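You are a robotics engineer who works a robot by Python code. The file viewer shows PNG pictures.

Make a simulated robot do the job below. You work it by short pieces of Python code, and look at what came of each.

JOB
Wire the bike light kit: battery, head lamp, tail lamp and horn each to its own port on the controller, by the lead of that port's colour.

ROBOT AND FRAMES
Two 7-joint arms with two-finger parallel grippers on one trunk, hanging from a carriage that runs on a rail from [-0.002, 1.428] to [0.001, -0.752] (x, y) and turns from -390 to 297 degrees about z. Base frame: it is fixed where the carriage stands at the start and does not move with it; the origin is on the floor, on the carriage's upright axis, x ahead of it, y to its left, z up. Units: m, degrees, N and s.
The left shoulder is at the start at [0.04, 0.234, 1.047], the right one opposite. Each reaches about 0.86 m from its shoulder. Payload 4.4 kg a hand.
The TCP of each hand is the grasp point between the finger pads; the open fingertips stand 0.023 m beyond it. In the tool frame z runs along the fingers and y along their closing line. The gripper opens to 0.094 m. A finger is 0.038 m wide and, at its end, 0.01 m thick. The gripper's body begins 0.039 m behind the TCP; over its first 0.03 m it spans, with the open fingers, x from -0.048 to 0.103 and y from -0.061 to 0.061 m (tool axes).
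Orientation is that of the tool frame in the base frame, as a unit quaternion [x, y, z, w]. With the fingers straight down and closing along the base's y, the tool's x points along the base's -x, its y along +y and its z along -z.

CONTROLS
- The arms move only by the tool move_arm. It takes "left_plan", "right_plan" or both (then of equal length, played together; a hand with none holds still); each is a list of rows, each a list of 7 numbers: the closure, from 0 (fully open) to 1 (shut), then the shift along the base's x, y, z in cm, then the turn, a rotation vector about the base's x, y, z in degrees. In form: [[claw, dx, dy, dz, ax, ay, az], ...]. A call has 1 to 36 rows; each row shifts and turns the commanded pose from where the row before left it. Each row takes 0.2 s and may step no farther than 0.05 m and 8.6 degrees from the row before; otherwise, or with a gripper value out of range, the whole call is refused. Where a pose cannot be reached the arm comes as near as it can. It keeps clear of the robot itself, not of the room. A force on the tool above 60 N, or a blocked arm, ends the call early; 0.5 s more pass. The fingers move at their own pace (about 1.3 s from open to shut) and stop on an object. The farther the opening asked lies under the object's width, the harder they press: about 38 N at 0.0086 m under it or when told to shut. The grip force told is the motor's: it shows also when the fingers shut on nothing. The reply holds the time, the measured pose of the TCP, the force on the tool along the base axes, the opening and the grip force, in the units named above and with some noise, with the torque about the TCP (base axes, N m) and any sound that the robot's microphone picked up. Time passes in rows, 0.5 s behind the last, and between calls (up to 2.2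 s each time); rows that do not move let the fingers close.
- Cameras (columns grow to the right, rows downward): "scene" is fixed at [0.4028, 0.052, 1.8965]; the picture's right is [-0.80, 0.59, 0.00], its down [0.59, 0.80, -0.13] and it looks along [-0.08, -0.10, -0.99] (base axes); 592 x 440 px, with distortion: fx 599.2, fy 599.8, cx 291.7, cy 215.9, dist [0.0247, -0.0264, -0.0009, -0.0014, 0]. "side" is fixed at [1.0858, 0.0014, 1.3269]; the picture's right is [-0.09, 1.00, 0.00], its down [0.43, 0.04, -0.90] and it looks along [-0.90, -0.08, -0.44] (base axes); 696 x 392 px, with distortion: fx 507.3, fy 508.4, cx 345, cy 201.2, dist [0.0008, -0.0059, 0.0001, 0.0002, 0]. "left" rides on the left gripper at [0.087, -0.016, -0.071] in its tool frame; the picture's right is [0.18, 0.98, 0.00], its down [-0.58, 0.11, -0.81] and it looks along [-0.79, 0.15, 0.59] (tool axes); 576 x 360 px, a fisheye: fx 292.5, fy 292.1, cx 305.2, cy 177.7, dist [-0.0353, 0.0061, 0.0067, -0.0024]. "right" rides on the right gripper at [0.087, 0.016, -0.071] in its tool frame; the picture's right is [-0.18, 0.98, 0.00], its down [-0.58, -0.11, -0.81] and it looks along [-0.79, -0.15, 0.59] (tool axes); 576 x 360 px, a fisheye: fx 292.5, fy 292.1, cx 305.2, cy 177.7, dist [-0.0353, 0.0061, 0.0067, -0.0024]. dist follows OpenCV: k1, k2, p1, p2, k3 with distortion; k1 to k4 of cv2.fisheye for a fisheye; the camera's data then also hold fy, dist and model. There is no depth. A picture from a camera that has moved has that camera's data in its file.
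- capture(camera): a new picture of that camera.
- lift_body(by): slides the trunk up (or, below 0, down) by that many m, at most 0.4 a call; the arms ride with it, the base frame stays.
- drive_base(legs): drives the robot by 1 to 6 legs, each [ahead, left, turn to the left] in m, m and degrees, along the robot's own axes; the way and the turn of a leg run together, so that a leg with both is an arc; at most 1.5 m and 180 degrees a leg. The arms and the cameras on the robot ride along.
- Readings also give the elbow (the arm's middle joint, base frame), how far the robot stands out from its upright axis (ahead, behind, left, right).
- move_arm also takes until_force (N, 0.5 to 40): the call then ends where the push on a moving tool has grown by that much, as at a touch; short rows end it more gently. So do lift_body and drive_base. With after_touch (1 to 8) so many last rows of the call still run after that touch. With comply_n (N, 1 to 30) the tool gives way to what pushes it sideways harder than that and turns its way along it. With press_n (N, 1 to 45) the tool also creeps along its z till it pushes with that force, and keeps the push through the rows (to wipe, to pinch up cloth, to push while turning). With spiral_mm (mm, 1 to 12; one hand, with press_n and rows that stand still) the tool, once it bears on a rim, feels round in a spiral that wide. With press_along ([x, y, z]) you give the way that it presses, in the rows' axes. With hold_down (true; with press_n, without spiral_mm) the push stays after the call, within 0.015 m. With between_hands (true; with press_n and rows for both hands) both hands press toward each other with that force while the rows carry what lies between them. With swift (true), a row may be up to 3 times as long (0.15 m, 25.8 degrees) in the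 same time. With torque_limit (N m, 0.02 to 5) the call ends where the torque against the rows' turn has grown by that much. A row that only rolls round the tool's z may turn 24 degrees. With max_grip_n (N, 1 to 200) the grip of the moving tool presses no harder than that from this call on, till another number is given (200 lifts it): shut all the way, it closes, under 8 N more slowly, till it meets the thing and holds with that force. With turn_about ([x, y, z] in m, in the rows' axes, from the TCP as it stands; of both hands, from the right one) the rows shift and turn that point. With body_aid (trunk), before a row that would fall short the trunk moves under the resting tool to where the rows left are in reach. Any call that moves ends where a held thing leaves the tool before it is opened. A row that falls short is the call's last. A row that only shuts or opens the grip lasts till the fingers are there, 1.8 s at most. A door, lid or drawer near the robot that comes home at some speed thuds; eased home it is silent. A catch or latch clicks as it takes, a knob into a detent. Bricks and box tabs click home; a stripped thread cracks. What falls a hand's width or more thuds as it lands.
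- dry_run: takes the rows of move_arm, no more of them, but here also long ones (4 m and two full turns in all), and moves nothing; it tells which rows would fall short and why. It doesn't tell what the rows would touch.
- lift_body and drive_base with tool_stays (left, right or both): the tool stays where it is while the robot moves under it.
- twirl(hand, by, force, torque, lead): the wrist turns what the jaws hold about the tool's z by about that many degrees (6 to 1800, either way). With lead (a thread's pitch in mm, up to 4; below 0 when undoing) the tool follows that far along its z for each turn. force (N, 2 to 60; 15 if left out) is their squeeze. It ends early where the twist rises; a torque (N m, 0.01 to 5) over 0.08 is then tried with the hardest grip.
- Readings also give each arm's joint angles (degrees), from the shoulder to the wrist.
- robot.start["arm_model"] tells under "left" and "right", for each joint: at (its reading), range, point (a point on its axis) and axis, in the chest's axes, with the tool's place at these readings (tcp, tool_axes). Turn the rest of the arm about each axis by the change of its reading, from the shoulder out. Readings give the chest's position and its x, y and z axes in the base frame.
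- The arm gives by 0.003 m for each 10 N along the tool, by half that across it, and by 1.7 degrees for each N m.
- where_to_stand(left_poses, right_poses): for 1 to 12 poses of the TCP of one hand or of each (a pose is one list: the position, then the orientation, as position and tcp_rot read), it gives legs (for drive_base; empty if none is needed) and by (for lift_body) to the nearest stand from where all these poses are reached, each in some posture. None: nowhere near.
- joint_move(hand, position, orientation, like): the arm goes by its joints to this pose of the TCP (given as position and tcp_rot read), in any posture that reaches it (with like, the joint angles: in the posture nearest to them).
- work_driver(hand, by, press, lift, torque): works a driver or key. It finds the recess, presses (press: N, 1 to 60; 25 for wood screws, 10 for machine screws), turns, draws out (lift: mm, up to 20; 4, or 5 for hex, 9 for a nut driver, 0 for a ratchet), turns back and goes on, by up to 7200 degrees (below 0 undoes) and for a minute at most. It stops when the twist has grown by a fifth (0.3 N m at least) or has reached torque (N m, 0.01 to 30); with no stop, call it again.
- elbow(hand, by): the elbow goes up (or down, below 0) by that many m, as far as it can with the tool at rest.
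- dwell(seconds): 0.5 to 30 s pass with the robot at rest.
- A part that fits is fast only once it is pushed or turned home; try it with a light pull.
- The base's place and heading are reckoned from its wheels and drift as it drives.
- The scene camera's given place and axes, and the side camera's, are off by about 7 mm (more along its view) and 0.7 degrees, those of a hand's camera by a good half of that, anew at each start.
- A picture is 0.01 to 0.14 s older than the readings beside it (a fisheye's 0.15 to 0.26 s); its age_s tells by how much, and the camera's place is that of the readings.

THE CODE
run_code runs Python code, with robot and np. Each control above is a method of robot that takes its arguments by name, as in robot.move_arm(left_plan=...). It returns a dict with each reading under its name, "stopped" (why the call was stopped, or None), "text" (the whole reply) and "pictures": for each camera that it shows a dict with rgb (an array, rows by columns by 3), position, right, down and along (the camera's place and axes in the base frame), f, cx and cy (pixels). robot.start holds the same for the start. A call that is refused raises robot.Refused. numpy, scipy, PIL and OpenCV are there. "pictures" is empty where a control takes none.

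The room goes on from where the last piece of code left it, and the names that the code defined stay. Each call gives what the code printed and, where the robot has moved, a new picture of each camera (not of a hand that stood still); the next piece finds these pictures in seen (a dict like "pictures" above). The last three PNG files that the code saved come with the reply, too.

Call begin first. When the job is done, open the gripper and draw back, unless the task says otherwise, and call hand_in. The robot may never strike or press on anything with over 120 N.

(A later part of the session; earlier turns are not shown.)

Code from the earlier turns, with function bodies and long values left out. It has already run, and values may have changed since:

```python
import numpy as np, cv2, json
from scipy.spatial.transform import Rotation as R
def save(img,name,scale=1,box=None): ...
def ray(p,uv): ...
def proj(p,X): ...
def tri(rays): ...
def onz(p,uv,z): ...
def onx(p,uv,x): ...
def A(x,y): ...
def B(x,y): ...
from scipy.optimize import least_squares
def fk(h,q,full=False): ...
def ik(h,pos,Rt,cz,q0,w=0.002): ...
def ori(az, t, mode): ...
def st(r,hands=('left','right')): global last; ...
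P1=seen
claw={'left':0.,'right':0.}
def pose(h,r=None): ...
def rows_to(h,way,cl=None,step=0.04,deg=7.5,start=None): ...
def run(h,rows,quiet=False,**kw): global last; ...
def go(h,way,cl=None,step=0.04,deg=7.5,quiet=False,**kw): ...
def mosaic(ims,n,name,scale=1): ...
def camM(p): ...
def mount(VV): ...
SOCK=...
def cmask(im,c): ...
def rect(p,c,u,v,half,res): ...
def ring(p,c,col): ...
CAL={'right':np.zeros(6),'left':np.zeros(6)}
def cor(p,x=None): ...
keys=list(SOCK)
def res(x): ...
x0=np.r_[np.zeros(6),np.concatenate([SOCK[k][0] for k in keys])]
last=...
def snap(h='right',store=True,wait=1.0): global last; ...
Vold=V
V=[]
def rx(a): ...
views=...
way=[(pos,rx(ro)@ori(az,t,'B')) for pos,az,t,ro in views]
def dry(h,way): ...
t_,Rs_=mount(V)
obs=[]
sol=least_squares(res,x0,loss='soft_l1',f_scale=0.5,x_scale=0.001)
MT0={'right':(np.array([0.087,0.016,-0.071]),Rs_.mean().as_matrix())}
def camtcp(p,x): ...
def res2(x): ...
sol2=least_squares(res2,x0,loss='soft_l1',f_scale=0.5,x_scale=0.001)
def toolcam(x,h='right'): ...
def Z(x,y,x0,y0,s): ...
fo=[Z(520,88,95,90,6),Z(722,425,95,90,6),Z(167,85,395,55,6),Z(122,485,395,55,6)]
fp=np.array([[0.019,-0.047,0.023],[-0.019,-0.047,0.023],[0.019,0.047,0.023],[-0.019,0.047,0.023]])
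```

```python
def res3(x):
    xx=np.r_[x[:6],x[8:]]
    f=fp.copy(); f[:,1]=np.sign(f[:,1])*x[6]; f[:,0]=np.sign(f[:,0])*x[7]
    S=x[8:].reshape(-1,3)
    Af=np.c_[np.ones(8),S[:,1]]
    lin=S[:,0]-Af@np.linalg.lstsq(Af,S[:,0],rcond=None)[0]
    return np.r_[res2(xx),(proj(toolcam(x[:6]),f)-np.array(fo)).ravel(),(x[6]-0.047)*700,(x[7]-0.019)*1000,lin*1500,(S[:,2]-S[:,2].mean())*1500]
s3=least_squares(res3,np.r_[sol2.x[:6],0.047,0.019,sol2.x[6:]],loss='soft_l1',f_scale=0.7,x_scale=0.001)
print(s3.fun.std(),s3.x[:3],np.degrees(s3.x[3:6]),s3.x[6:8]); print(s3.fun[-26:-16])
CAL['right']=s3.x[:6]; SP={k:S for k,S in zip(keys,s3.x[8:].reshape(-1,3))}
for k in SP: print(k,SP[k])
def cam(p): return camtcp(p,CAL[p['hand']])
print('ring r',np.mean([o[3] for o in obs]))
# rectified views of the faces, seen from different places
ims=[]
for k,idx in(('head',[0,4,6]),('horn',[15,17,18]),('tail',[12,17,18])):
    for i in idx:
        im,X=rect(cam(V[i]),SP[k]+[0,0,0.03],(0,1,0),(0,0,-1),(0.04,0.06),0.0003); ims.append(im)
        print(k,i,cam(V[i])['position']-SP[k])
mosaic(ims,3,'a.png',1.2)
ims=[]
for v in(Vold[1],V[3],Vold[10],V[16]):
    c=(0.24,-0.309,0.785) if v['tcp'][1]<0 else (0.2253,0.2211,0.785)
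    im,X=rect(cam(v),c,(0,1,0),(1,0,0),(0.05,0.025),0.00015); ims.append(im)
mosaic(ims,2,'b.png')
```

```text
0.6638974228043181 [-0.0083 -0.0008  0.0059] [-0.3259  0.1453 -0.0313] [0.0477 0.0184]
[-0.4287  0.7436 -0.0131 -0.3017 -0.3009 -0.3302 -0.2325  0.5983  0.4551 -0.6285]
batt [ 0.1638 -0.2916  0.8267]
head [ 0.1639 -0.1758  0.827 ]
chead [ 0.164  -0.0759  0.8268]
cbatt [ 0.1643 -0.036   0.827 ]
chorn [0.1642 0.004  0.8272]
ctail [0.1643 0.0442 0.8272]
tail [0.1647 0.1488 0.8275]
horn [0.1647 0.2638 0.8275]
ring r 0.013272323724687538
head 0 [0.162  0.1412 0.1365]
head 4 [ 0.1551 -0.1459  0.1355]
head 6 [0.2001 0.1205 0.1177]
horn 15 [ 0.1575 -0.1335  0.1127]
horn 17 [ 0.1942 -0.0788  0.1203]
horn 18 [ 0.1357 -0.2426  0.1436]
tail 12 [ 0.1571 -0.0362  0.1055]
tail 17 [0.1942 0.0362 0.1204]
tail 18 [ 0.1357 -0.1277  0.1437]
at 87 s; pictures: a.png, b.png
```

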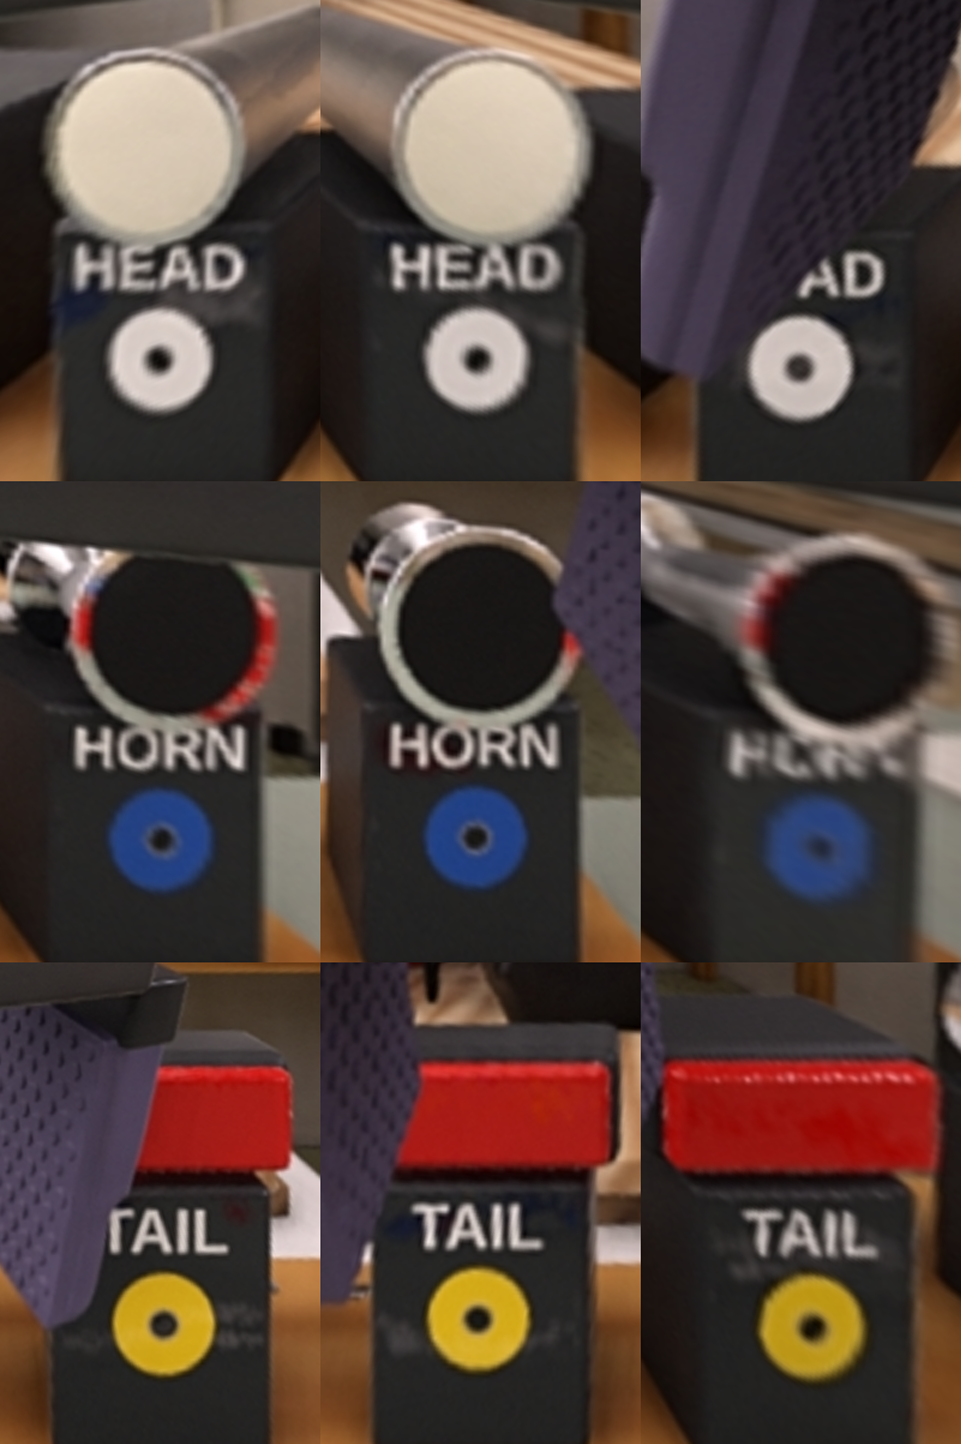

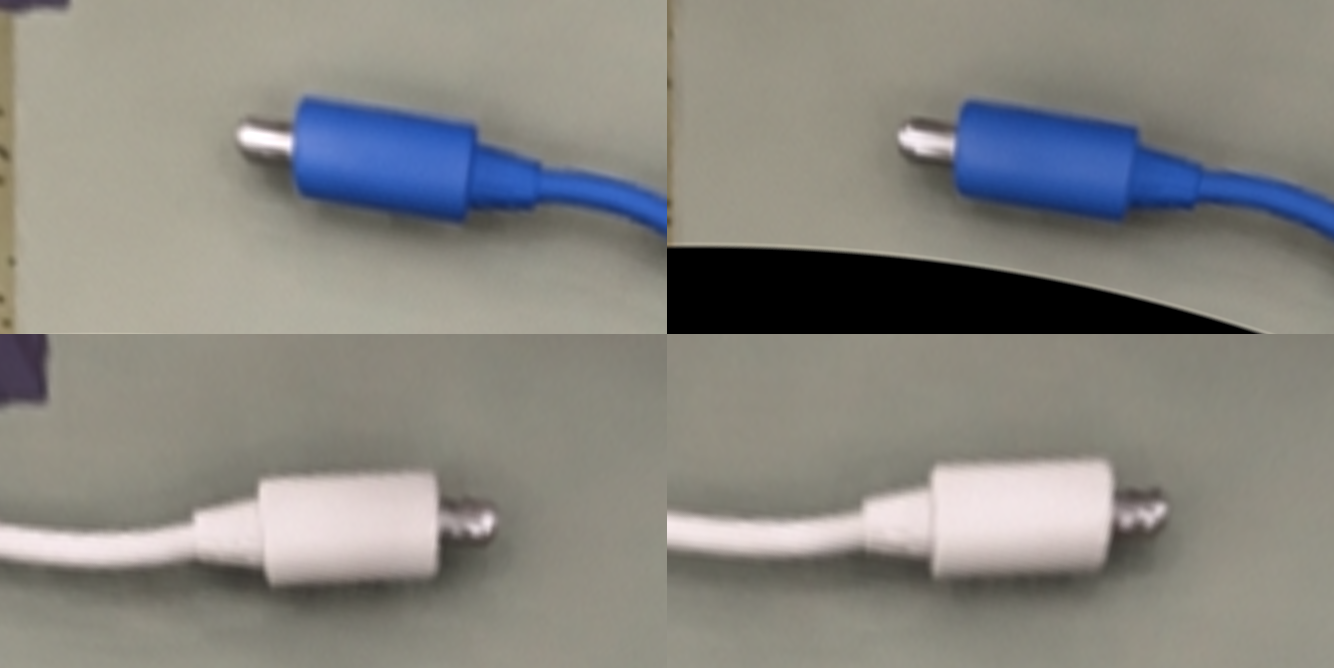

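```python
cs=np.array(P1['side']['position']); pt=np.array([0.62,-0.03,1.08])
y_=(cs-(pt+[0,0,0.04]));y_/=np.linalg.norm(y_)
z_=np.array([0,0,-1.]);z_-=y_*(z_@y_);z_/=np.linalg.norm(z_)
Ra=np.stack([np.cross(y_,z_),y_,z_],1); Rb=np.stack([np.cross(-y_,z_),-y_,z_],1)
Rp=Ra if Ra[1,0]<0 else Rb
print(Rp)
way=[([0.33,0.05,1.0],ori(130,0,'B')),([0.45,-0.03,1.05],ori(90,0,'B')),(pt,Rp)]
dry('right',way)
```

```text
[[ 0.0673 -0.9122  0.4043]
 [-0.9977 -0.0615  0.0273]
 [ 0.     -0.4052 -0.9142]]
every row is in reach
at 87 s; pictures: scene, side
```

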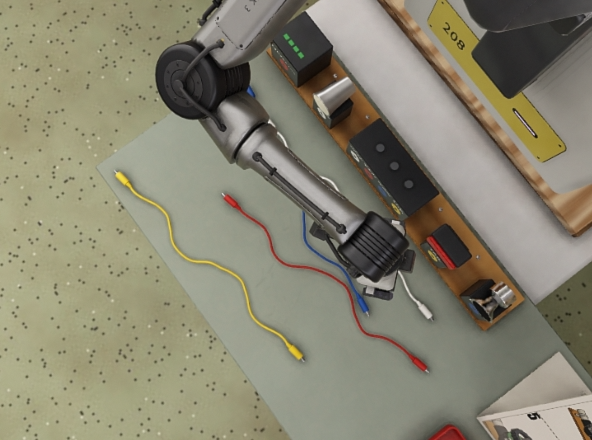

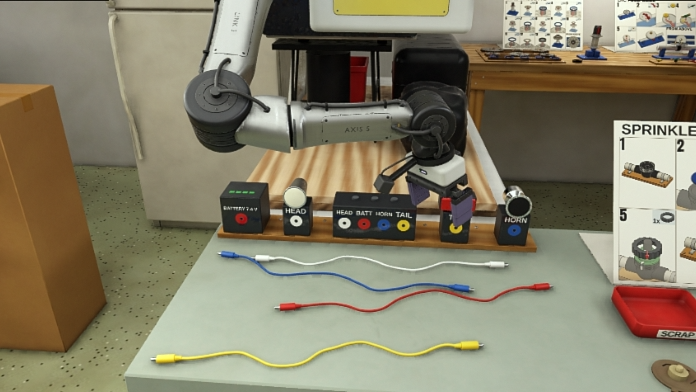

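```python
go('right',way,cl=0.87); ph=snap(store=False)
ps=robot.capture(camera='side')['pictures']['side']
p_,R_=pose('right')
def grid(im,half,res,stepm=0.01,origin=(0,0)):
    im=im.copy();hu,hv=half
    for a in np.arange(-0.3,0.3,stepm):
        u=int(round((a-origin[0]+hu)/res));v=int(round((a-origin[1]+hv)/res))
        ov=im.copy()
        cv2.line(ov,(u,0),(u,im.shape[0]),(0,255,255),1);cv2.line(ov,(0,v),(im.shape[1],v),(0,255,255),1)
        im=cv2.addWeighted(ov,0.3,im,0.7,0)
        cv2.putText(im,str(int(round(a*1000))),(u+1,12),0,0.38,(255,0,0),1);cv2.putText(im,str(int(round(a*1000))),(1,v-1),0,0.38,(255,0,0),1)
    return im
im,X=rect(ps,p_+R_@np.array([0.02,0,-0.07]),R_[:,0],R_[:,2],(0.12,0.12),0.0002)
save(grid(im,(0.12,0.12),0.0002,origin=(0.02,-0.07)),'a.png')
```

```text
right pos [0.6198, -0.0316, 1.0788] rot [0.715, -0.668, 0.143, -0.149] F [-0.5, 0.2, 0.6] T [0.02, -0.02, -0.01] w 0.0121 g 0.1 q [72.6, 17.7, -83.4, 83.9, 52.1, -78.5, -26.4]
stopped: None | chest [0.0002, -0.0003, 1.3455]
at 91 s; pictures: scene, right, side, a.png
```

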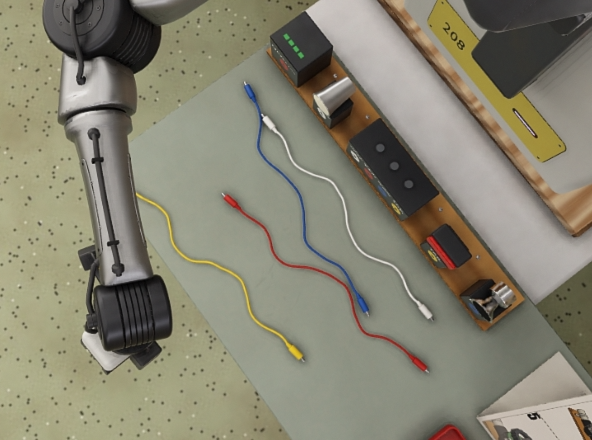

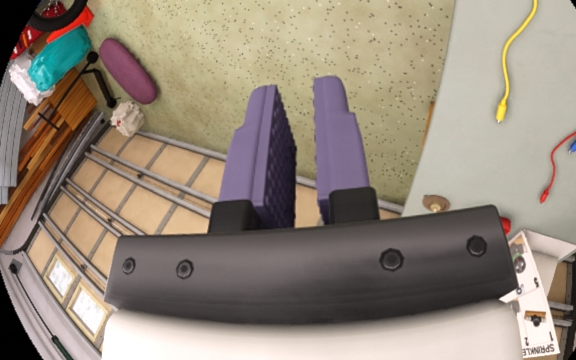

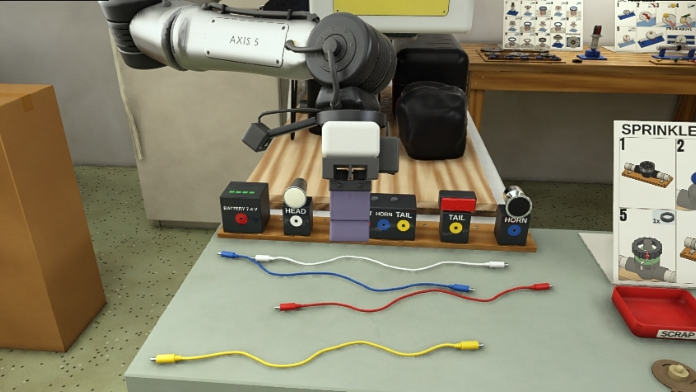

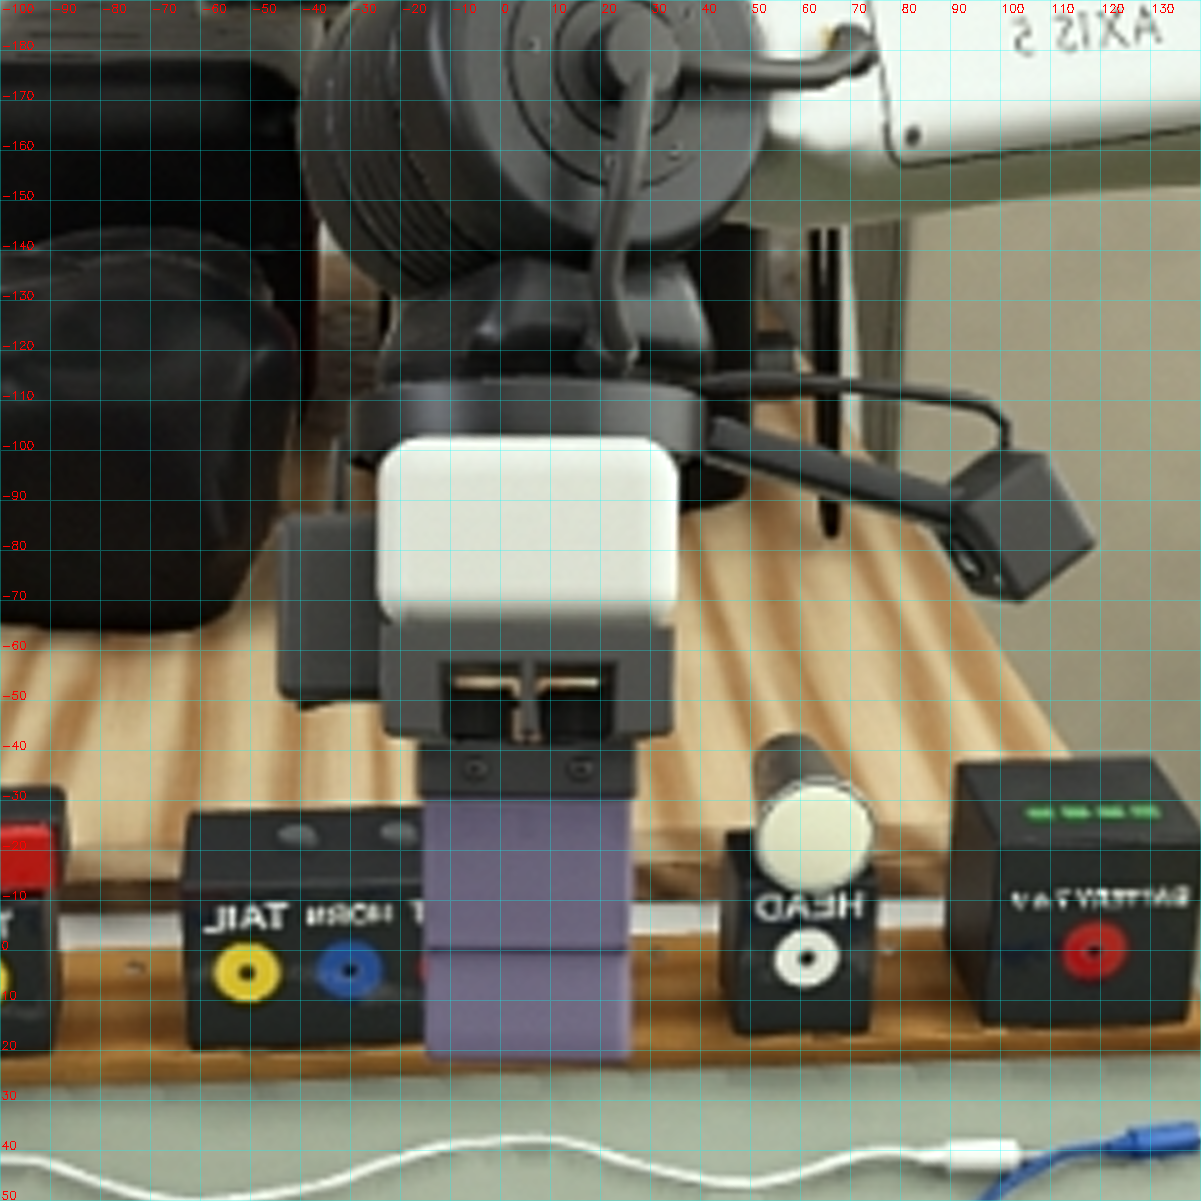

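```python
from scipy.optimize import minimize
RB,LB,LP,RP=0.00625,0.026,0.009,0.00275
def circ(c,a,r,n=20):
    u=np.cross(a,[0.3,0.5,0.81]);u/=np.linalg.norm(u);v=np.cross(a,u);th=np.linspace(0,2*np.pi,n,endpoint=False)
    return c+r*(np.cos(th)[:,None]*u+np.sin(th)[:,None]*v)
def parts(F,a):
    # F: centre of the body's front face, a: direction of the tip
    return {'body':np.vstack([circ(F,a,RB),circ(F-a*LB,a,RB)]),'cone':np.vstack([circ(F-a*LB,a,0.0042),circ(F-a*(LB+0.01),a,0.003)]),
            'pin':np.vstack([circ(F,a,RP),circ(F+a*(LP-0.002),a,RP),circ(F+a*(LP-0.0006),a,RP*0.65),[F+a*LP]]),'cable':np.vstack([circ(F-a*(LB+0.008),a,0.004),circ(F-a*(LB+0.03),a,0.008)])}
def softmask(im,c):
    f=im.astype(np.float32)+6;r,g,b=f[...,0],f[...,1],f[...,2]
    if c=='red': return np.clip(((r-np.maximum(g,b))/r-0.2)/0.3,0,1)
    if c=='blue': return np.clip(((b-r)/b-0.25)/0.25,0,1)
    if c=='yellow': return np.clip(((np.minimum(r,g)-b)/np.maximum(r,g)-0.25)/0.25,0,1)
    if c=='white': return np.clip(((r+b)/2/g-0.965)/0.035,0,1)*np.clip((g-115)/35,0,1)
class Crop:
    def __init__(s,p,c,half=0.035,N=360):
        s.p=p;uv=proj(p,c);d=np.linalg.norm(np.array(c)-p['position']);s.k=N/(2*half/d*p['f']);s.o=uv-N/2/s.k;s.N=N
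        g=np.arange(N,dtype=np.float32)/s.k;U,W=np.meshgrid(g+s.o[0],g+s.o[1])
        s.im=cv2.remap(p['rgb'],U.astype(np.float32),W.astype(np.float32),cv2.INTER_CUBIC)
    def px(s,X): return (proj(s.p,X)-s.o)*s.k
    def back(s,uv): return np.array(uv)/s.k+s.o
    def hull(s,X): return cv2.convexHull((s.px(X)*16).astype(np.int32))
    def fill(s,X):
        m=np.zeros((s.N,s.N),np.uint8);cv2.fillConvexPoly(m,s.hull(X),255,cv2.LINE_AA,4);return m.astype(np.float32)/255
    def draw(s,F,a,col=(0,255,0)):
        im=s.im.copy()
        for k,X in parts(F,a).items():
            if k!='cable': cv2.polylines(im,[s.hull(X)],True,col,1,cv2.LINE_AA,4)
        return im
def avec(az,el=0): az,el=np.radians([az,el]);return np.array([np.cos(az)*np.cos(el),np.sin(az)*np.cos(el),np.sin(el)])
ZT=0.779
def fitplug(cams,F0,az0,col,z=None,freez=False,name='a.png'):
    z=ZT+RB if z is None else z
    F0=np.array([F0[0],F0[1],z]);cr=[Crop(p,F0-avec(az0)*0.013) for p in cams];ms=[softmask(c.im,col)-0.5 for c in cr]
    def cost(x):
        F=F0+np.array([x[0],x[1],x[3] if freez else 0])*0.001;P=parts(F,avec(az0+x[2]*3));t=0
        for c,m in zip(cr,ms): t-=(np.maximum(c.fill(P['body']),c.fill(P['cone']))*m).sum()
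        return t
    n=4 if freez else 3
    st_=min(([dx,dy,da,0][:n] for dx in range(-12,13,4) for dy in range(-12,13,4) for da in(-5,0,5)),key=cost)
    for sc in(2,0.7):
        st_=minimize(cost,st_,method='Nelder-Mead',options=dict(initial_simplex=np.vstack([st_,np.array(st_)+sc*np.eye(n)]),xatol=0.03,fatol=0.3)).x
    F=F0+np.array([st_[0],st_[1],st_[3] if freez else 0])*0.001;az=az0+st_[2]*3
    if name: mosaic(sum([[c.im,c.draw(F,avec(az))] for c in cr],[]),2 if len(cr)==1 else 4,name,1.2)
    return F,az
def grasp_pose(F,az,t,mode,s=0.005,clear=0.0):
    # front tip corner s behind the body's front; lowest corner `clear` over the table
    Rt=ori(az,t,mode);sg=1 if mode=='F' else -1;a=avec(az)
    front=Rt@np.array([sg*0.019,0,0.023]);rear=Rt@np.array([-sg*0.019,0,0.023])
    p=np.array(F)-a*s-a*(front@a);p[2]=ZT+clear-min(rear[2],front[2])
    return p,Rt
def W(w): return float(np.clip(1-w/0.094,0,1))
F,az=fitplug([cam(V[i]) for i in(3,)]+[cam(Vold[1]),cam(Vold[2])],(0.237,-0.316),265,'blue',freez=True,name='b.png'); print(F,az)
Fg=np.array([0.289,0.305,0.785]);p,Rt=grasp_pose(Fg,100,0,'B')
way=[([0.45,0.05,1.0],ori(100,0,'B')),(p+[0,-0.03,0.06],Rt)]
dry('right',way+[(p,Rt),([0.43,0.27,0.85],ori(90,0,'B')),([0.43,0.27,0.805],None)])
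```

```text
[ 0.2358 -0.3139  0.7826] 260.64124687970707
right hand would fall short: row 6, 7, 8, 9, 10 (row 6: the arm would meet the robot's body; short by 0.01 m and 0.0 degrees; no clear posture reaches the last pose from here; with body_aid the robot looks for a place from which the rows are in reach)
at 91 s; pictures: scene, side, b.png
```

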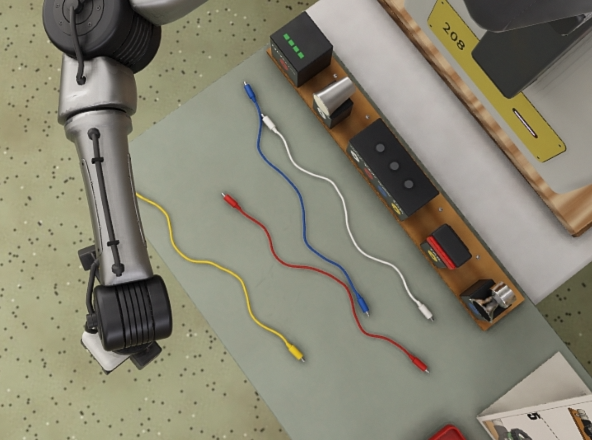

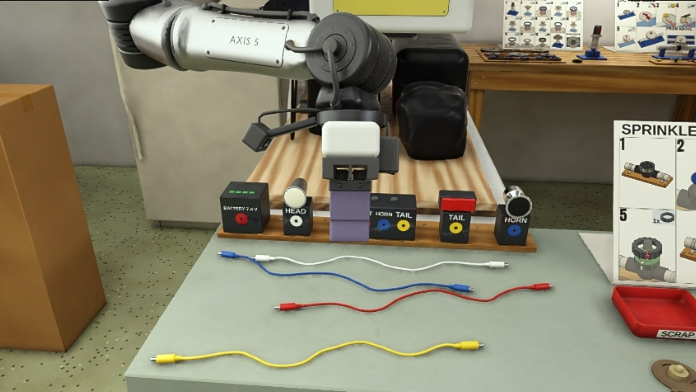

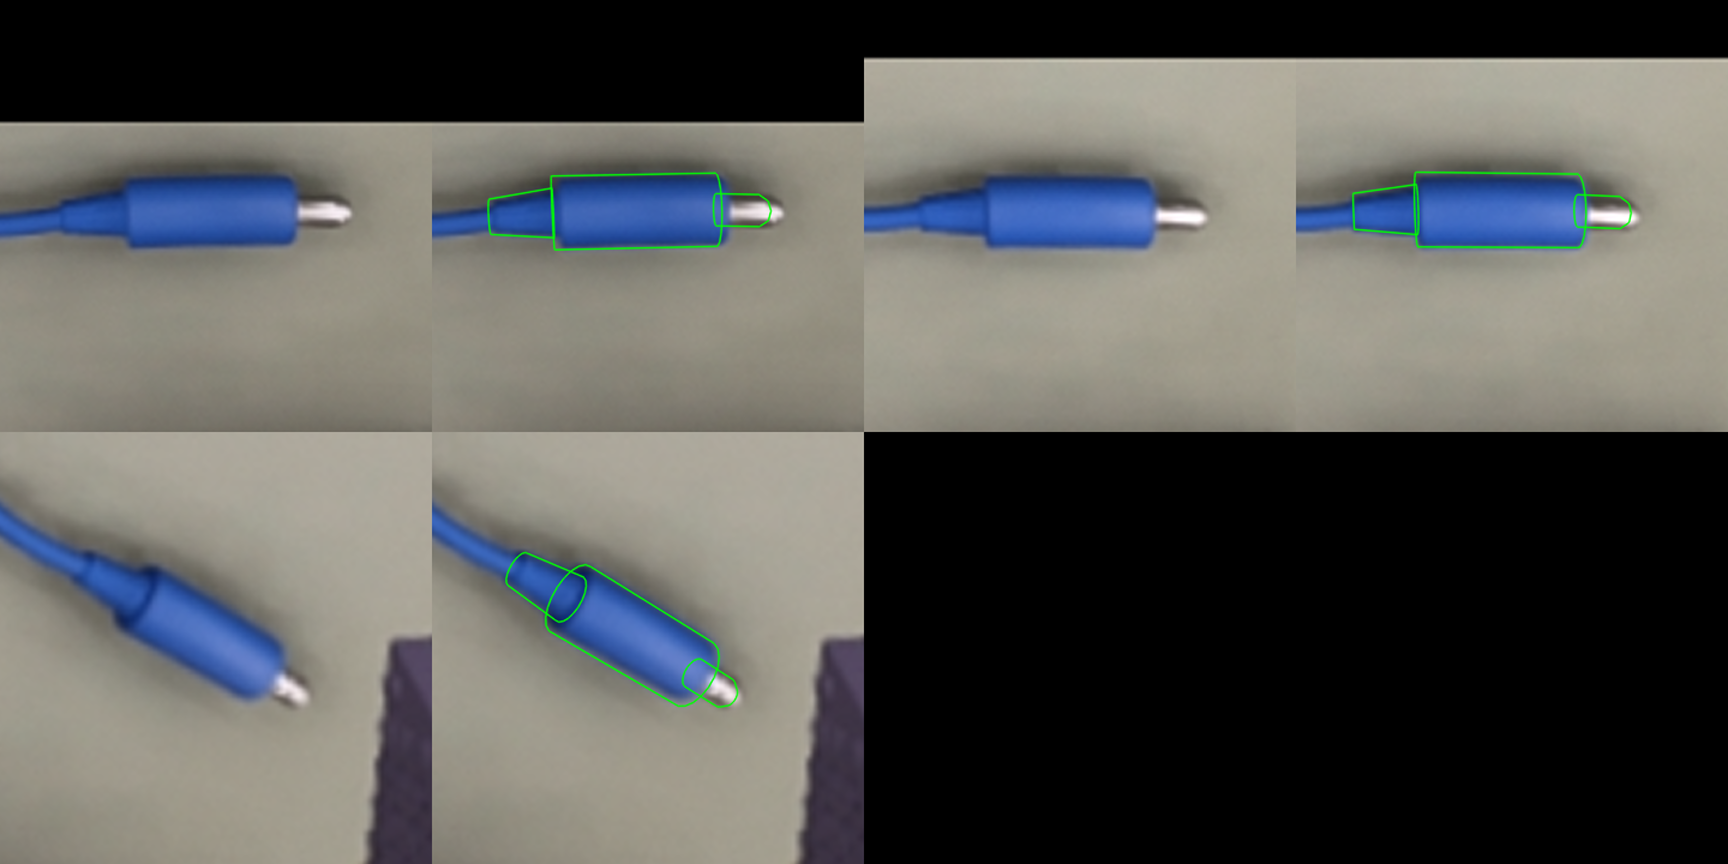

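```python
RB,LB,LP,RP=0.006,0.0265,0.0097,0.0025
def poster_dist(h,q,cz):
    tcp,Rm,pts=fk(h,q,True);pts=pts+[0,0,cz]
    seg=[(pts[1],pts[3]),(pts[3],pts[5]),(pts[5],tcp+[0,0,cz])]
    P=np.vstack([np.linspace(a,b,25) for a,b in seg])
    g=[np.array([0.07+(0.268-0.07)*(1-v)*u+0.03*v*u,y,0.778+v*0.265]) for u in np.linspace(0,1,12) for v in np.linspace(0,1,20) for y in np.arange(0.425,0.8,0.02)]
    g=np.array(g);d=np.linalg.norm(P[:,None]-g[None],axis=2).min(1)
    return d.min(),P[d.argmin()],pts[3]
for q in([53.4,60.1,-112.3,120,53.6,-60.9,-107],[50.6,45.2,-108.5,120.0,55.6,-70.1,-96.4]):
    print(poster_dist('left',q,1.347))
for cz in(1.347,1.40):
  for pos,Rt in(([0.19,0.264,0.847],ori(180,10,'F')),([0.29,0.28,0.80],ori(100,0,'F')),([0.225,0.21,0.80],ori(90,0,'F'))):
    q,e,mg=ik('left',pos,Rt,cz,np.array([53.4,60.1,-112.3,120,53.6,-60.9,30]));print(cz,q.round(),round(e,4),poster_dist('left',q,cz))
p,Rt=grasp_pose(Fg,100,0,'F')
dry('left',[([0.42,0.25,1.05],ori(140,0,'F')),(p+[0,0,0.06],Rt),(p,Rt),([0.43,0.27,0.85],ori(90,0,'F')),([0.43,0.27,0.805],None)])
```

```text
(np.float64(0.13711830826326754), array([0.2394, 0.2893, 0.8601]), array([0.203 , 0.5446, 1.2112]))
(np.float64(0.17817970874692338), array([0.26  , 0.3932, 1.1178]), array([0.2539, 0.4792, 1.1585]))
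1.347 [ 17.  59. -78. 124.  40. -74.  69.] 0.0 (np.float64(0.07025651806216683), array([0.1557, 0.4258, 1.0858]), array([0.1112, 0.5415, 1.1424]))
1.347 [ 19.  54. -71. 109.  37. -66. -20.] 0.0 (np.float64(0.07382845402356744), array([0.1491, 0.4886, 1.0981]), array([0.1289, 0.5184, 1.1175]))
1.347 [ 15.  48. -76. 116.  26. -73. -18.] 0.0 (np.float64(0.04127985842161415), array([0.135 , 0.4458, 1.0648]), array([0.1171, 0.493 , 1.0854]))
1.4 [ 12.  55. -75. 115.  37. -69.  64.] 0.0 (np.float64(0.07590106398658374), array([0.149 , 0.4151, 1.1001]), array([0.0997, 0.5231, 1.1669]))
1.4 [ 18.  49. -73.  98.  35. -60. -22.] 0.0 (np.float64(0.09161244296339757), array([0.1708, 0.4431, 1.1011]), array([0.1311, 0.4974, 1.1475]))
1.4 [ 12.  44. -75. 105.  24. -67. -22.] 0.0 (np.float64(0.05338897677978171), array([0.1321, 0.418 , 1.0851]), array([0.1077, 0.4727, 1.1174]))
every row is in reach
at 91 s; pictures: scene, side
```

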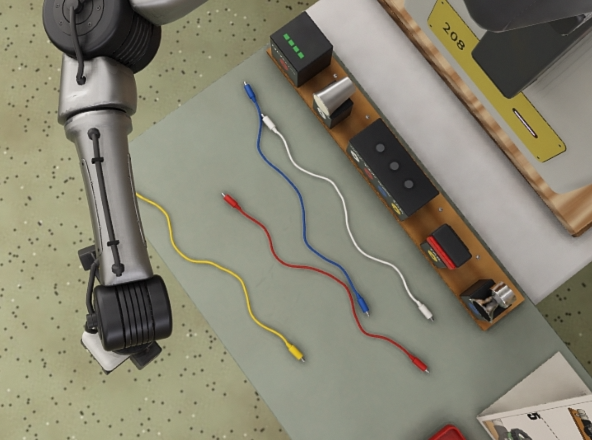

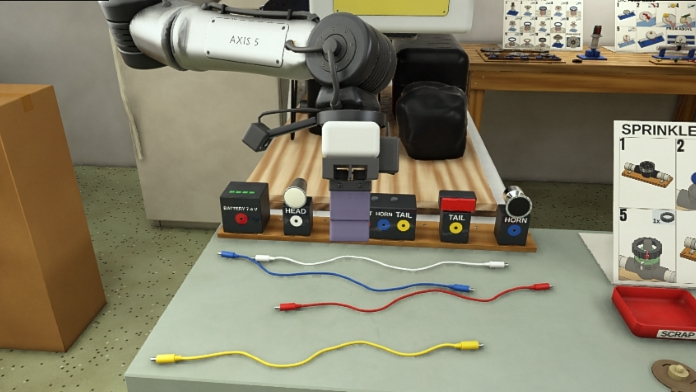

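```python
print('box corner on floor',onz(P1['side'],(105,303),0),onz(P1['side'],(66,352),0))
c=onz(P1['side'],(66,352),0); 
c2=onz(P1['side'],(105,303),0); print('top',onx(P1['side'],(53,85),c2[0]))
PARK={'right':(np.array([0.45,-0.38,1.2]),ori(180,0,'F')),'left':(np.array([0.45,0.38,1.25]),ori(180,0,'F'))}
go('right',[([0.5,-0.2,1.15],ori(240,0,'F')),PARK['right']],cl=0)
def pd():
    d=poster_dist('left',last['left_joint angles'],last['chest position'][2])[0]; return round(float(d),3)
go('left',[([0.42,0.15,1.1],ori(180,0,'F')),([0.38,0.1,1.02],ori(90,0,'F')),([0.32,0.05,0.96],ori(180,0,'B'))]); print(pd())
VL=[]
views=[([0.30,0.02,0.88],180,35,0),([0.24,0.04,0.86],180,8,0),([0.25,-0.02,0.89],145,15,0),([0.27,0.0,0.97],180,-15,0),([0.24,-0.06,0.86],180,15,0),([0.27,-0.08,0.90],180,15,-20),([0.25,-0.1,0.91],215,15,0),([0.27,0.05,0.90],180,15,25),([0.25,0.10,0.89],205,10,0),([0.27,0.13,0.90],180,15,-22),([0.24,0.15,0.86],180,12,0),([0.26,0.22,0.92],215,15,0),([0.25,0.255,0.87],180,12,0)]
for pos,az,t,ro in views:
    r=go('left',[(pos,rx(ro)@ori(az,t,'B'))],quiet=True); p=snap('left',store=False); VL.append(p); print(p['tcp'],last['left_joint angles'],last['left_elbow'],pd())
    if pd()<0.1 or r['stopped']: break
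```

```text
box corner on floor [-0.562  -1.1726  0.    ] [-0.2661 -1.1653  0.    ]
top [-0.562  -1.161   0.9239]
right pos [0.4497, -0.3806, 1.2015] rot [0.0, 1.0, -0.001, 0.002] F [0.3, -0.3, -0.2] T [0.01, 0.01, 0.02] w 0.0938 g 0.1 q [67.7, 69.3, -61.0, 114.5, 86.0, -100.2, 42.8]
stopped: None | chest [-0.0005, -0.0002, 1.3514]
left pos [0.3201, 0.0487, 0.9633] rot [1.0, -0.001, 0.001, -0.003] F [-0.5, -0.1, -0.8] T [-0.01, -0.01, -0.02] w 0.0944 g 0.1 q [83.9, 16.4, -126.5, 120.4, 63.0, -61.7, -67.2]
stopped: None | chest [-0.0002, -0.0002, 1.3499]
0.336
[0.3011 0.0231 0.8773] [69.2, 12.2, -122.2, 91.6, 105.1, -61.1, -108.4] [0.3831, 0.2891, 1.2009] 0.305
[0.2393 0.0367 0.8624] [66.4, 13.5, -128.2, 112.2, 56.0, -60.2, -66.3] [0.3711, 0.2979, 1.1853] 0.294
[ 0.2494 -0.0185  0.8888] [72.7, 0.2, -128.4, 104.6, 76.4, -62.5, -104.3] [0.3912, 0.2127, 1.2221] 0.336
[ 0.269  -0.0009  0.9699] [76.5, 6.2, -124.0, 126.0, 45.2, -81.2, -47.7] [0.4012, 0.2488, 1.2465] 0.336
[ 0.24   -0.0609  0.8585] [62.5, 1.6, -121.7, 98.0, 70.5, -60.8, -75.1] [0.3621, 0.2205, 1.1648] 0.311
[ 0.2704 -0.0799  0.9007] [64.0, 9.5, -115.5, 103.6, 68.3, -48.1, -83.0] [0.3707, 0.2714, 1.1763] 0.299
[ 0.2497 -0.1002  0.9114] [60.7, 3.6, -111.2, 102.9, 65.0, -65.1, -38.9] [0.3612, 0.226, 1.1591] 0.304
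[0.2715 0.0511 0.9002] [69.9, 7.9, -123.4, 104.4, 81.1, -81.8, -73.5] [0.3864, 0.2613, 1.201] 0.316
[0.2477 0.0988 0.8895] [64.7, 30.1, -121.8, 121.2, 53.8, -61.8, -52.2] [0.3381, 0.3992, 1.1914] 0.257
[0.2713 0.131  0.9013] [69.4, 40.7, -125.3, 118.6, 68.5, -38.0, -101.7] [0.316, 0.4594, 1.2274] 0.252
[0.2384 0.1492 0.8584] [63.9, 33.8, -126.4, 118.2, 54.1, -59.5, -81.9] [0.3254, 0.4203, 1.1902] 0.242
[0.2616 0.2205 0.9195] [67.2, 54.3, -119.6, 126.1, 62.1, -55.8, -66.1] [0.2555, 0.5215, 1.2429] 0.215
[0.2489 0.2559 0.8701] [65.9, 51.7, -126.3, 120.7, 55.5, -57.0, -98.0] [0.2644, 0.5106, 1.2303] 0.173
at 133 s; pictures: scene, right, left, side
```

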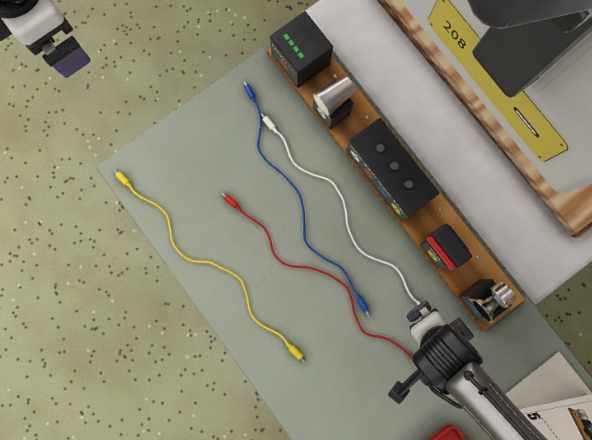

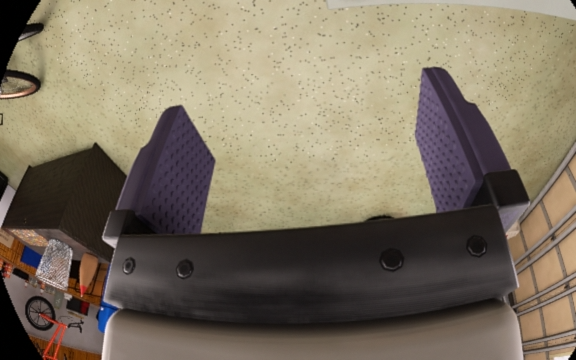

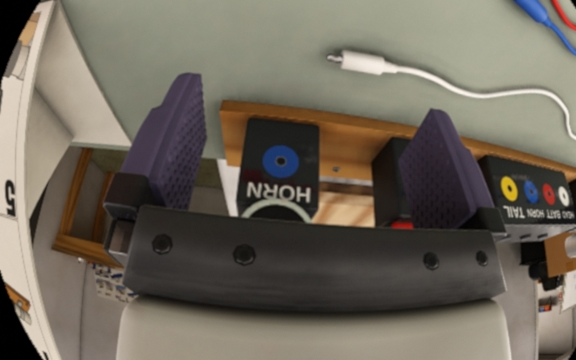

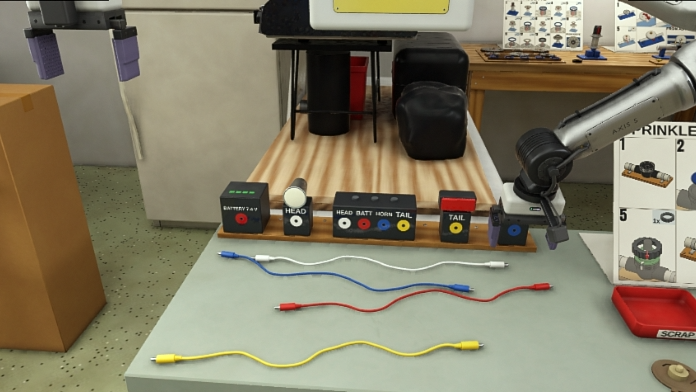

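```python
tl,Rl=mount(VL); print(tl.mean(0),tl.std(0))
MT0['left']=(np.array([0.087,-0.016,-0.071]),Rl.mean().as_matrix())
obsL=[]
for i,v in enumerate(VL):
    for k,(c,col) in SOCK.items():
        o=ring(v,SP[k],col)
        if o is not None: obsL.append((i,k,o[0],o[1]))
print(len(obsL),{k:sum(o[1]==k for o in obsL) for k in SOCK})
S0=np.array([SP[k] for k in keys])
def resL(x):
    C=[camtcp(v,x[:6]) for v in VL];S=x[6:].reshape(-1,3)
    return np.r_[np.concatenate([proj(C[i],S[keys.index(k)])-uv for i,k,uv,_ in obsL]),((S-S0)-(S-S0).mean(0)).ravel()*1000]
sl=least_squares(resL,np.r_[np.zeros(6),S0.ravel()],loss='soft_l1',f_scale=0.7,x_scale=0.001)
print(sl.fun.std(),sl.x[:3],np.degrees(sl.x[3:6])); print((sl.x[6:].reshape(-1,3)-S0)*1000)
print(proj(toolcam(sl.x[:6],'left'),fp*[0.0184/0.019,0.0477/0.047,1]))
im=P1['left']['rgb']
mosaic([im[60:180,130:250],im[90:210,370:490]],2,'a.png',6)
```

```text
[ 0.0882 -0.0166 -0.0706] [0.0009 0.0008 0.0011]
51 {'batt': 2, 'head': 4, 'chead': 6, 'cbatt': 8, 'chorn': 9, 'ctail': 9, 'tail': 6, 'horn': 7}
0.6886470976329664 [-0.004  -0.0036  0.0025] [-0.2275 -0.2945  0.5425]
[[ 0.2675  0.083   0.185 ]
 [ 0.3225 -0.5409  0.4663]
 [-0.2209  0.1331  0.2413]
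 [-0.0495  0.4621  0.2599]
 [ 0.1208  0.2085  0.1919]
 [ 0.3397  0.2311  0.3318]
 [ 0.1169  0.6346 -0.1302]
 [-0.12    0.5188 -0.4068]]
[[201.9621  74.857 ]
 [207.373  139.4222]
 [431.3037 108.7601]
 [398.8531 161.1637]]
at 133 s; pictures: a.png
```

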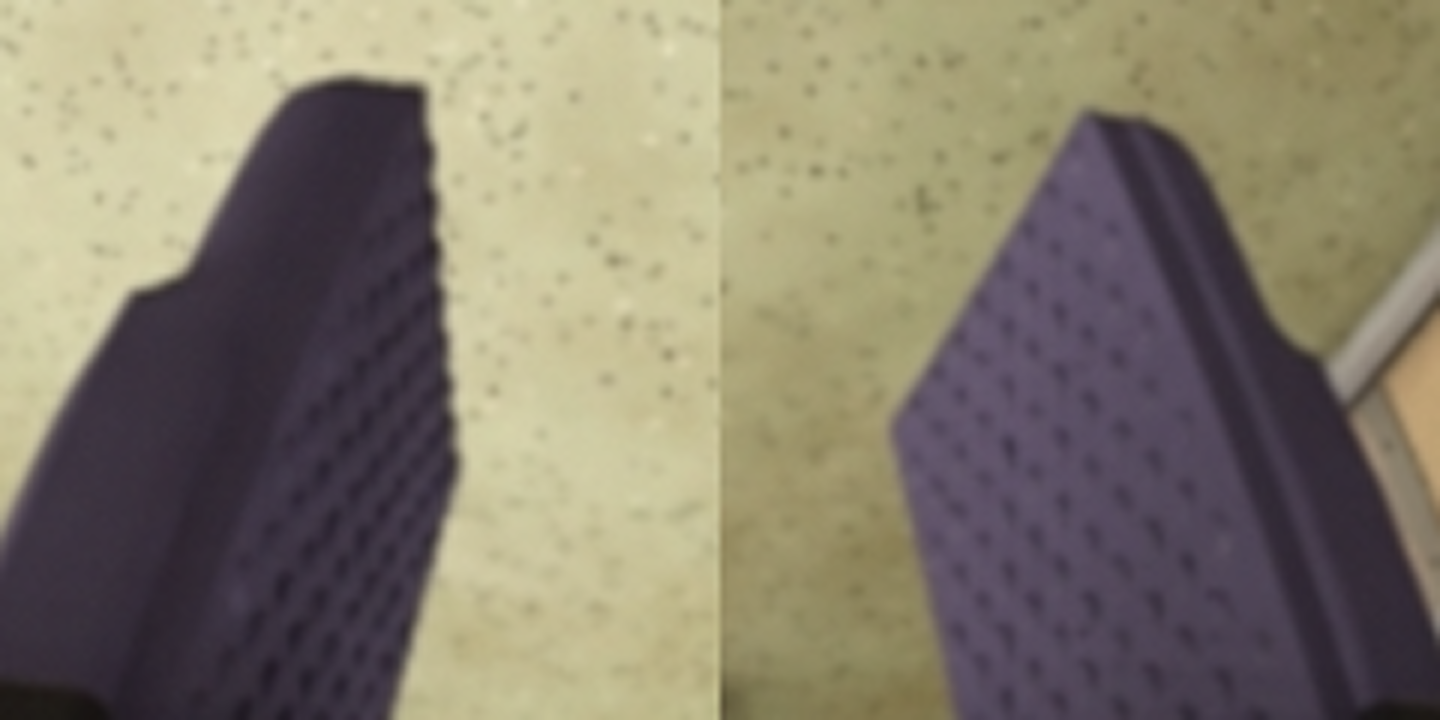

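```python
foL=[Z(425,88,130,60,6),Z(460,475,130,60,6),Z(368,108,370,90,6),Z(171,430,370,90,6)]
sl2=least_squares(lambda x:np.r_[resL(x),(proj(toolcam(x[:6],'left'),fp*[0.0184/0.019,0.0478/0.047,1])-np.array(foL)).ravel()],sl.x,loss='soft_l1',f_scale=0.7,x_scale=0.001)
CAL['left']=sl2.x[:6]; print(sl2.x[:3],np.degrees(sl2.x[3:6]))
SPL={k:S for k,S in zip(keys,sl2.x[6:].reshape(-1,3))}; print((sl2.x[6:].reshape(-1,3)-S0).mean(0))
ZT=0.777
p,Rt=grasp_pose(Fg,100,0,'F')
go('left',[([0.29,0.26,0.90],ori(180,0,'B')),([0.29,0.27,0.90],Rt),(p+[0,0,0.05],Rt)],cl=W(0.04)); print(pd())
v1=snap('left',store=False)
F,az=fitplug([cam(v1)],Fg,100,'red'); print(F,az)
```

```text
[-0.0042 -0.0031  0.0023] [-0.1936 -0.3222  0.5394]
[ 0.     -0.0002  0.0002]
left pos [0.2945, 0.2801, 0.8519] rot [0.643, 0.766, -0.001, -0.002] F [0.3, -0.8, 0.7] T [-0.02, -0.02, 0.0] w 0.0402 g 0.0 q [47.2, 58.1, -102.9, 115.8, 42.7, -60.3, -6.2]
stopped: None | chest [0.0004, 0.0001, 1.3523]
0.156
[0.2928 0.299  0.783 ] 102.02830058651185
at 138 s; pictures: scene, left, side, a.png
```

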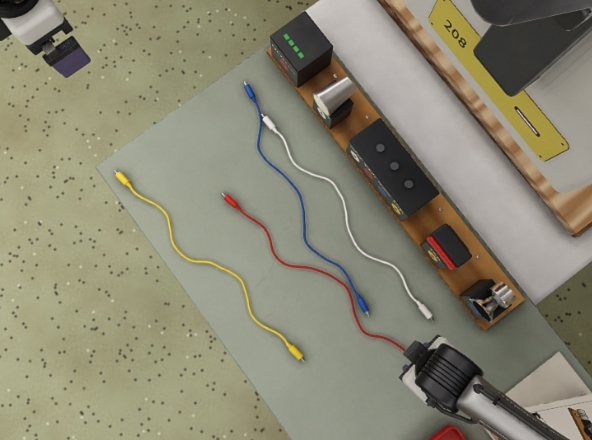

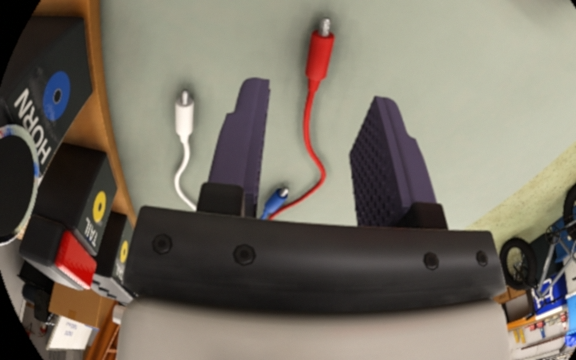

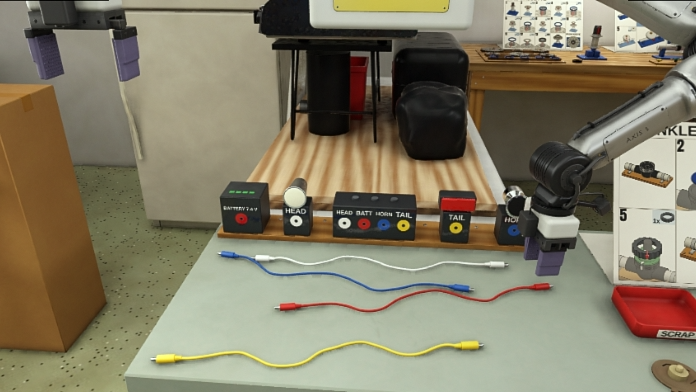

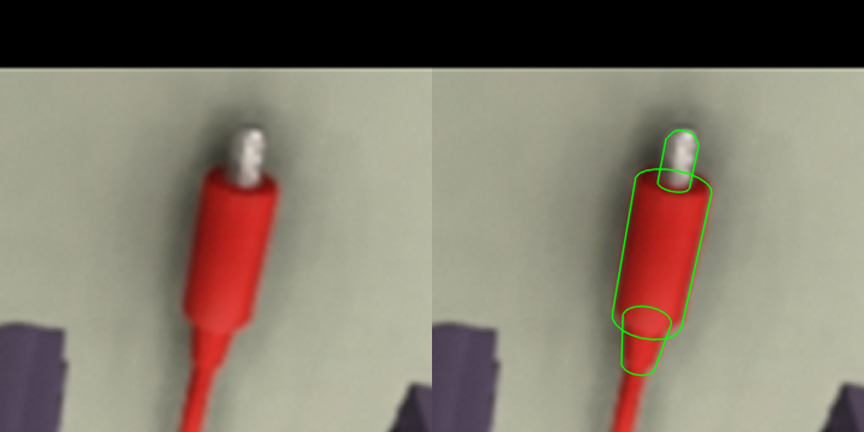

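```python
def settle(h,p,Rt,tol=0.0005,n=3):
    global last
    for i in range(n):
        p1,R1=pose(h); e=np.linalg.norm(p1-p); ea=np.degrees(R.from_matrix(Rt@R1.T).magnitude())
        if e<tol and ea<0.3: break
        go(h,[(p,Rt)],quiet=True); last=robot.dwell(seconds=0.5)
    p1,R1=pose(h); return (p1-p)*1000
p,Rt=grasp_pose(F,az,10,'F')
go('left',[(p+[0,0,0.015],Rt)],cl=W(0.03),quiet=True); print(settle('left',p+[0,0,0.015],Rt))
v2=snap('left',store=False)
F2,az2=fitplug([cam(v1),cam(v2)],F,az,'red',freez=True); print(F2,az2)
print(fitplug([cam(v2)],F,az,'red',name=None))
r=run('left',[[claw['left'],0,0,-0.2,0,0,0]]*10,until_force=3); print(r['text'])
p1,R1=pose('left'); print('lowest corner',p1+R1@[-0.019,0,0.023])
```

```text
[-0.5909 -0.3837 -0.1499]
[0.2926 0.2999 0.7833] 102.06664181990261
(array([0.2923, 0.3017, 0.783 ]), np.float64(102.15535315529473))
left pos [0.2989, 0.2713, 0.8063] rot [0.628, 0.774, 0.054, -0.065] F [0.5, 0.5, -0.6] T [-0.01, 0.02, -0.01] w 0.0304 g 0.0 q [45.4, 49.1, -104.8, 107.3, 40.2, -67.9, -0.6]
stopped: stopped in row 8 (left hand): the force on the tool changed by as much as was asked; the commanded pose now lies on the row's line, as far along as the tool got | chest [0.0004, 0.0001, 1.3518]
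time_s: 145.2
left_position: [0.2989, 0.2713, 0.8063]
left_tcp_rot: [0.628, 0.774, 0.054, -0.065]
left_ft_force: [0.5, 0.5, -0.6]
left_torque: [-0.01, 0.02, -0.01]
left_width: 0.0304
left_grasp_force: 0.0
left_joint angles: [45.4, 49.1, -104.8, 107.3, 40.2, -67.9, -0.6]
left_elbow: [0.2246, 0.5, 1.1587]
right_position: [0.4494, -0.381, 1.2012]
right_tcp_rot: [0.0, 1.0, -0.001, 0.003]
right_ft_force: [0.6, 0.6, -0.1]
right_torque: [-0.01, 0.0, 0.03]
right_width: 0.0938
right_grasp_force: 0.1
right_joint angles: [67.6, 69.4, -61.0, 114.5, 85.9, -100.2, 42.8]
right_elbow: [0.1896, -0.5744, 1.308]
left joints allow a turn about the tool's z of: [190.0, -260.0]
trunk travel left (down, up): [-0.489, 0.281]
robot x, y, heading: [0.001, -0.0048, 0.2]
stands out: [0.503, 0.094, 0.574, 0.653]
chest position: [0.0004, 0.0001, 1.3518]
chest axes: [[1.0, 0.0, 0.0], [0.0, 1.0, 0.0], [0.0, 0.0, 1.0]]
stopped in row 8 (left hand): the force on the tool changed by as much as was asked; the commanded pose now lies on the row's line, as far along as the tool got
lowest corner [0.302  0.2568 0.7804]
at 145 s; pictures: scene, left, side, a.png
```

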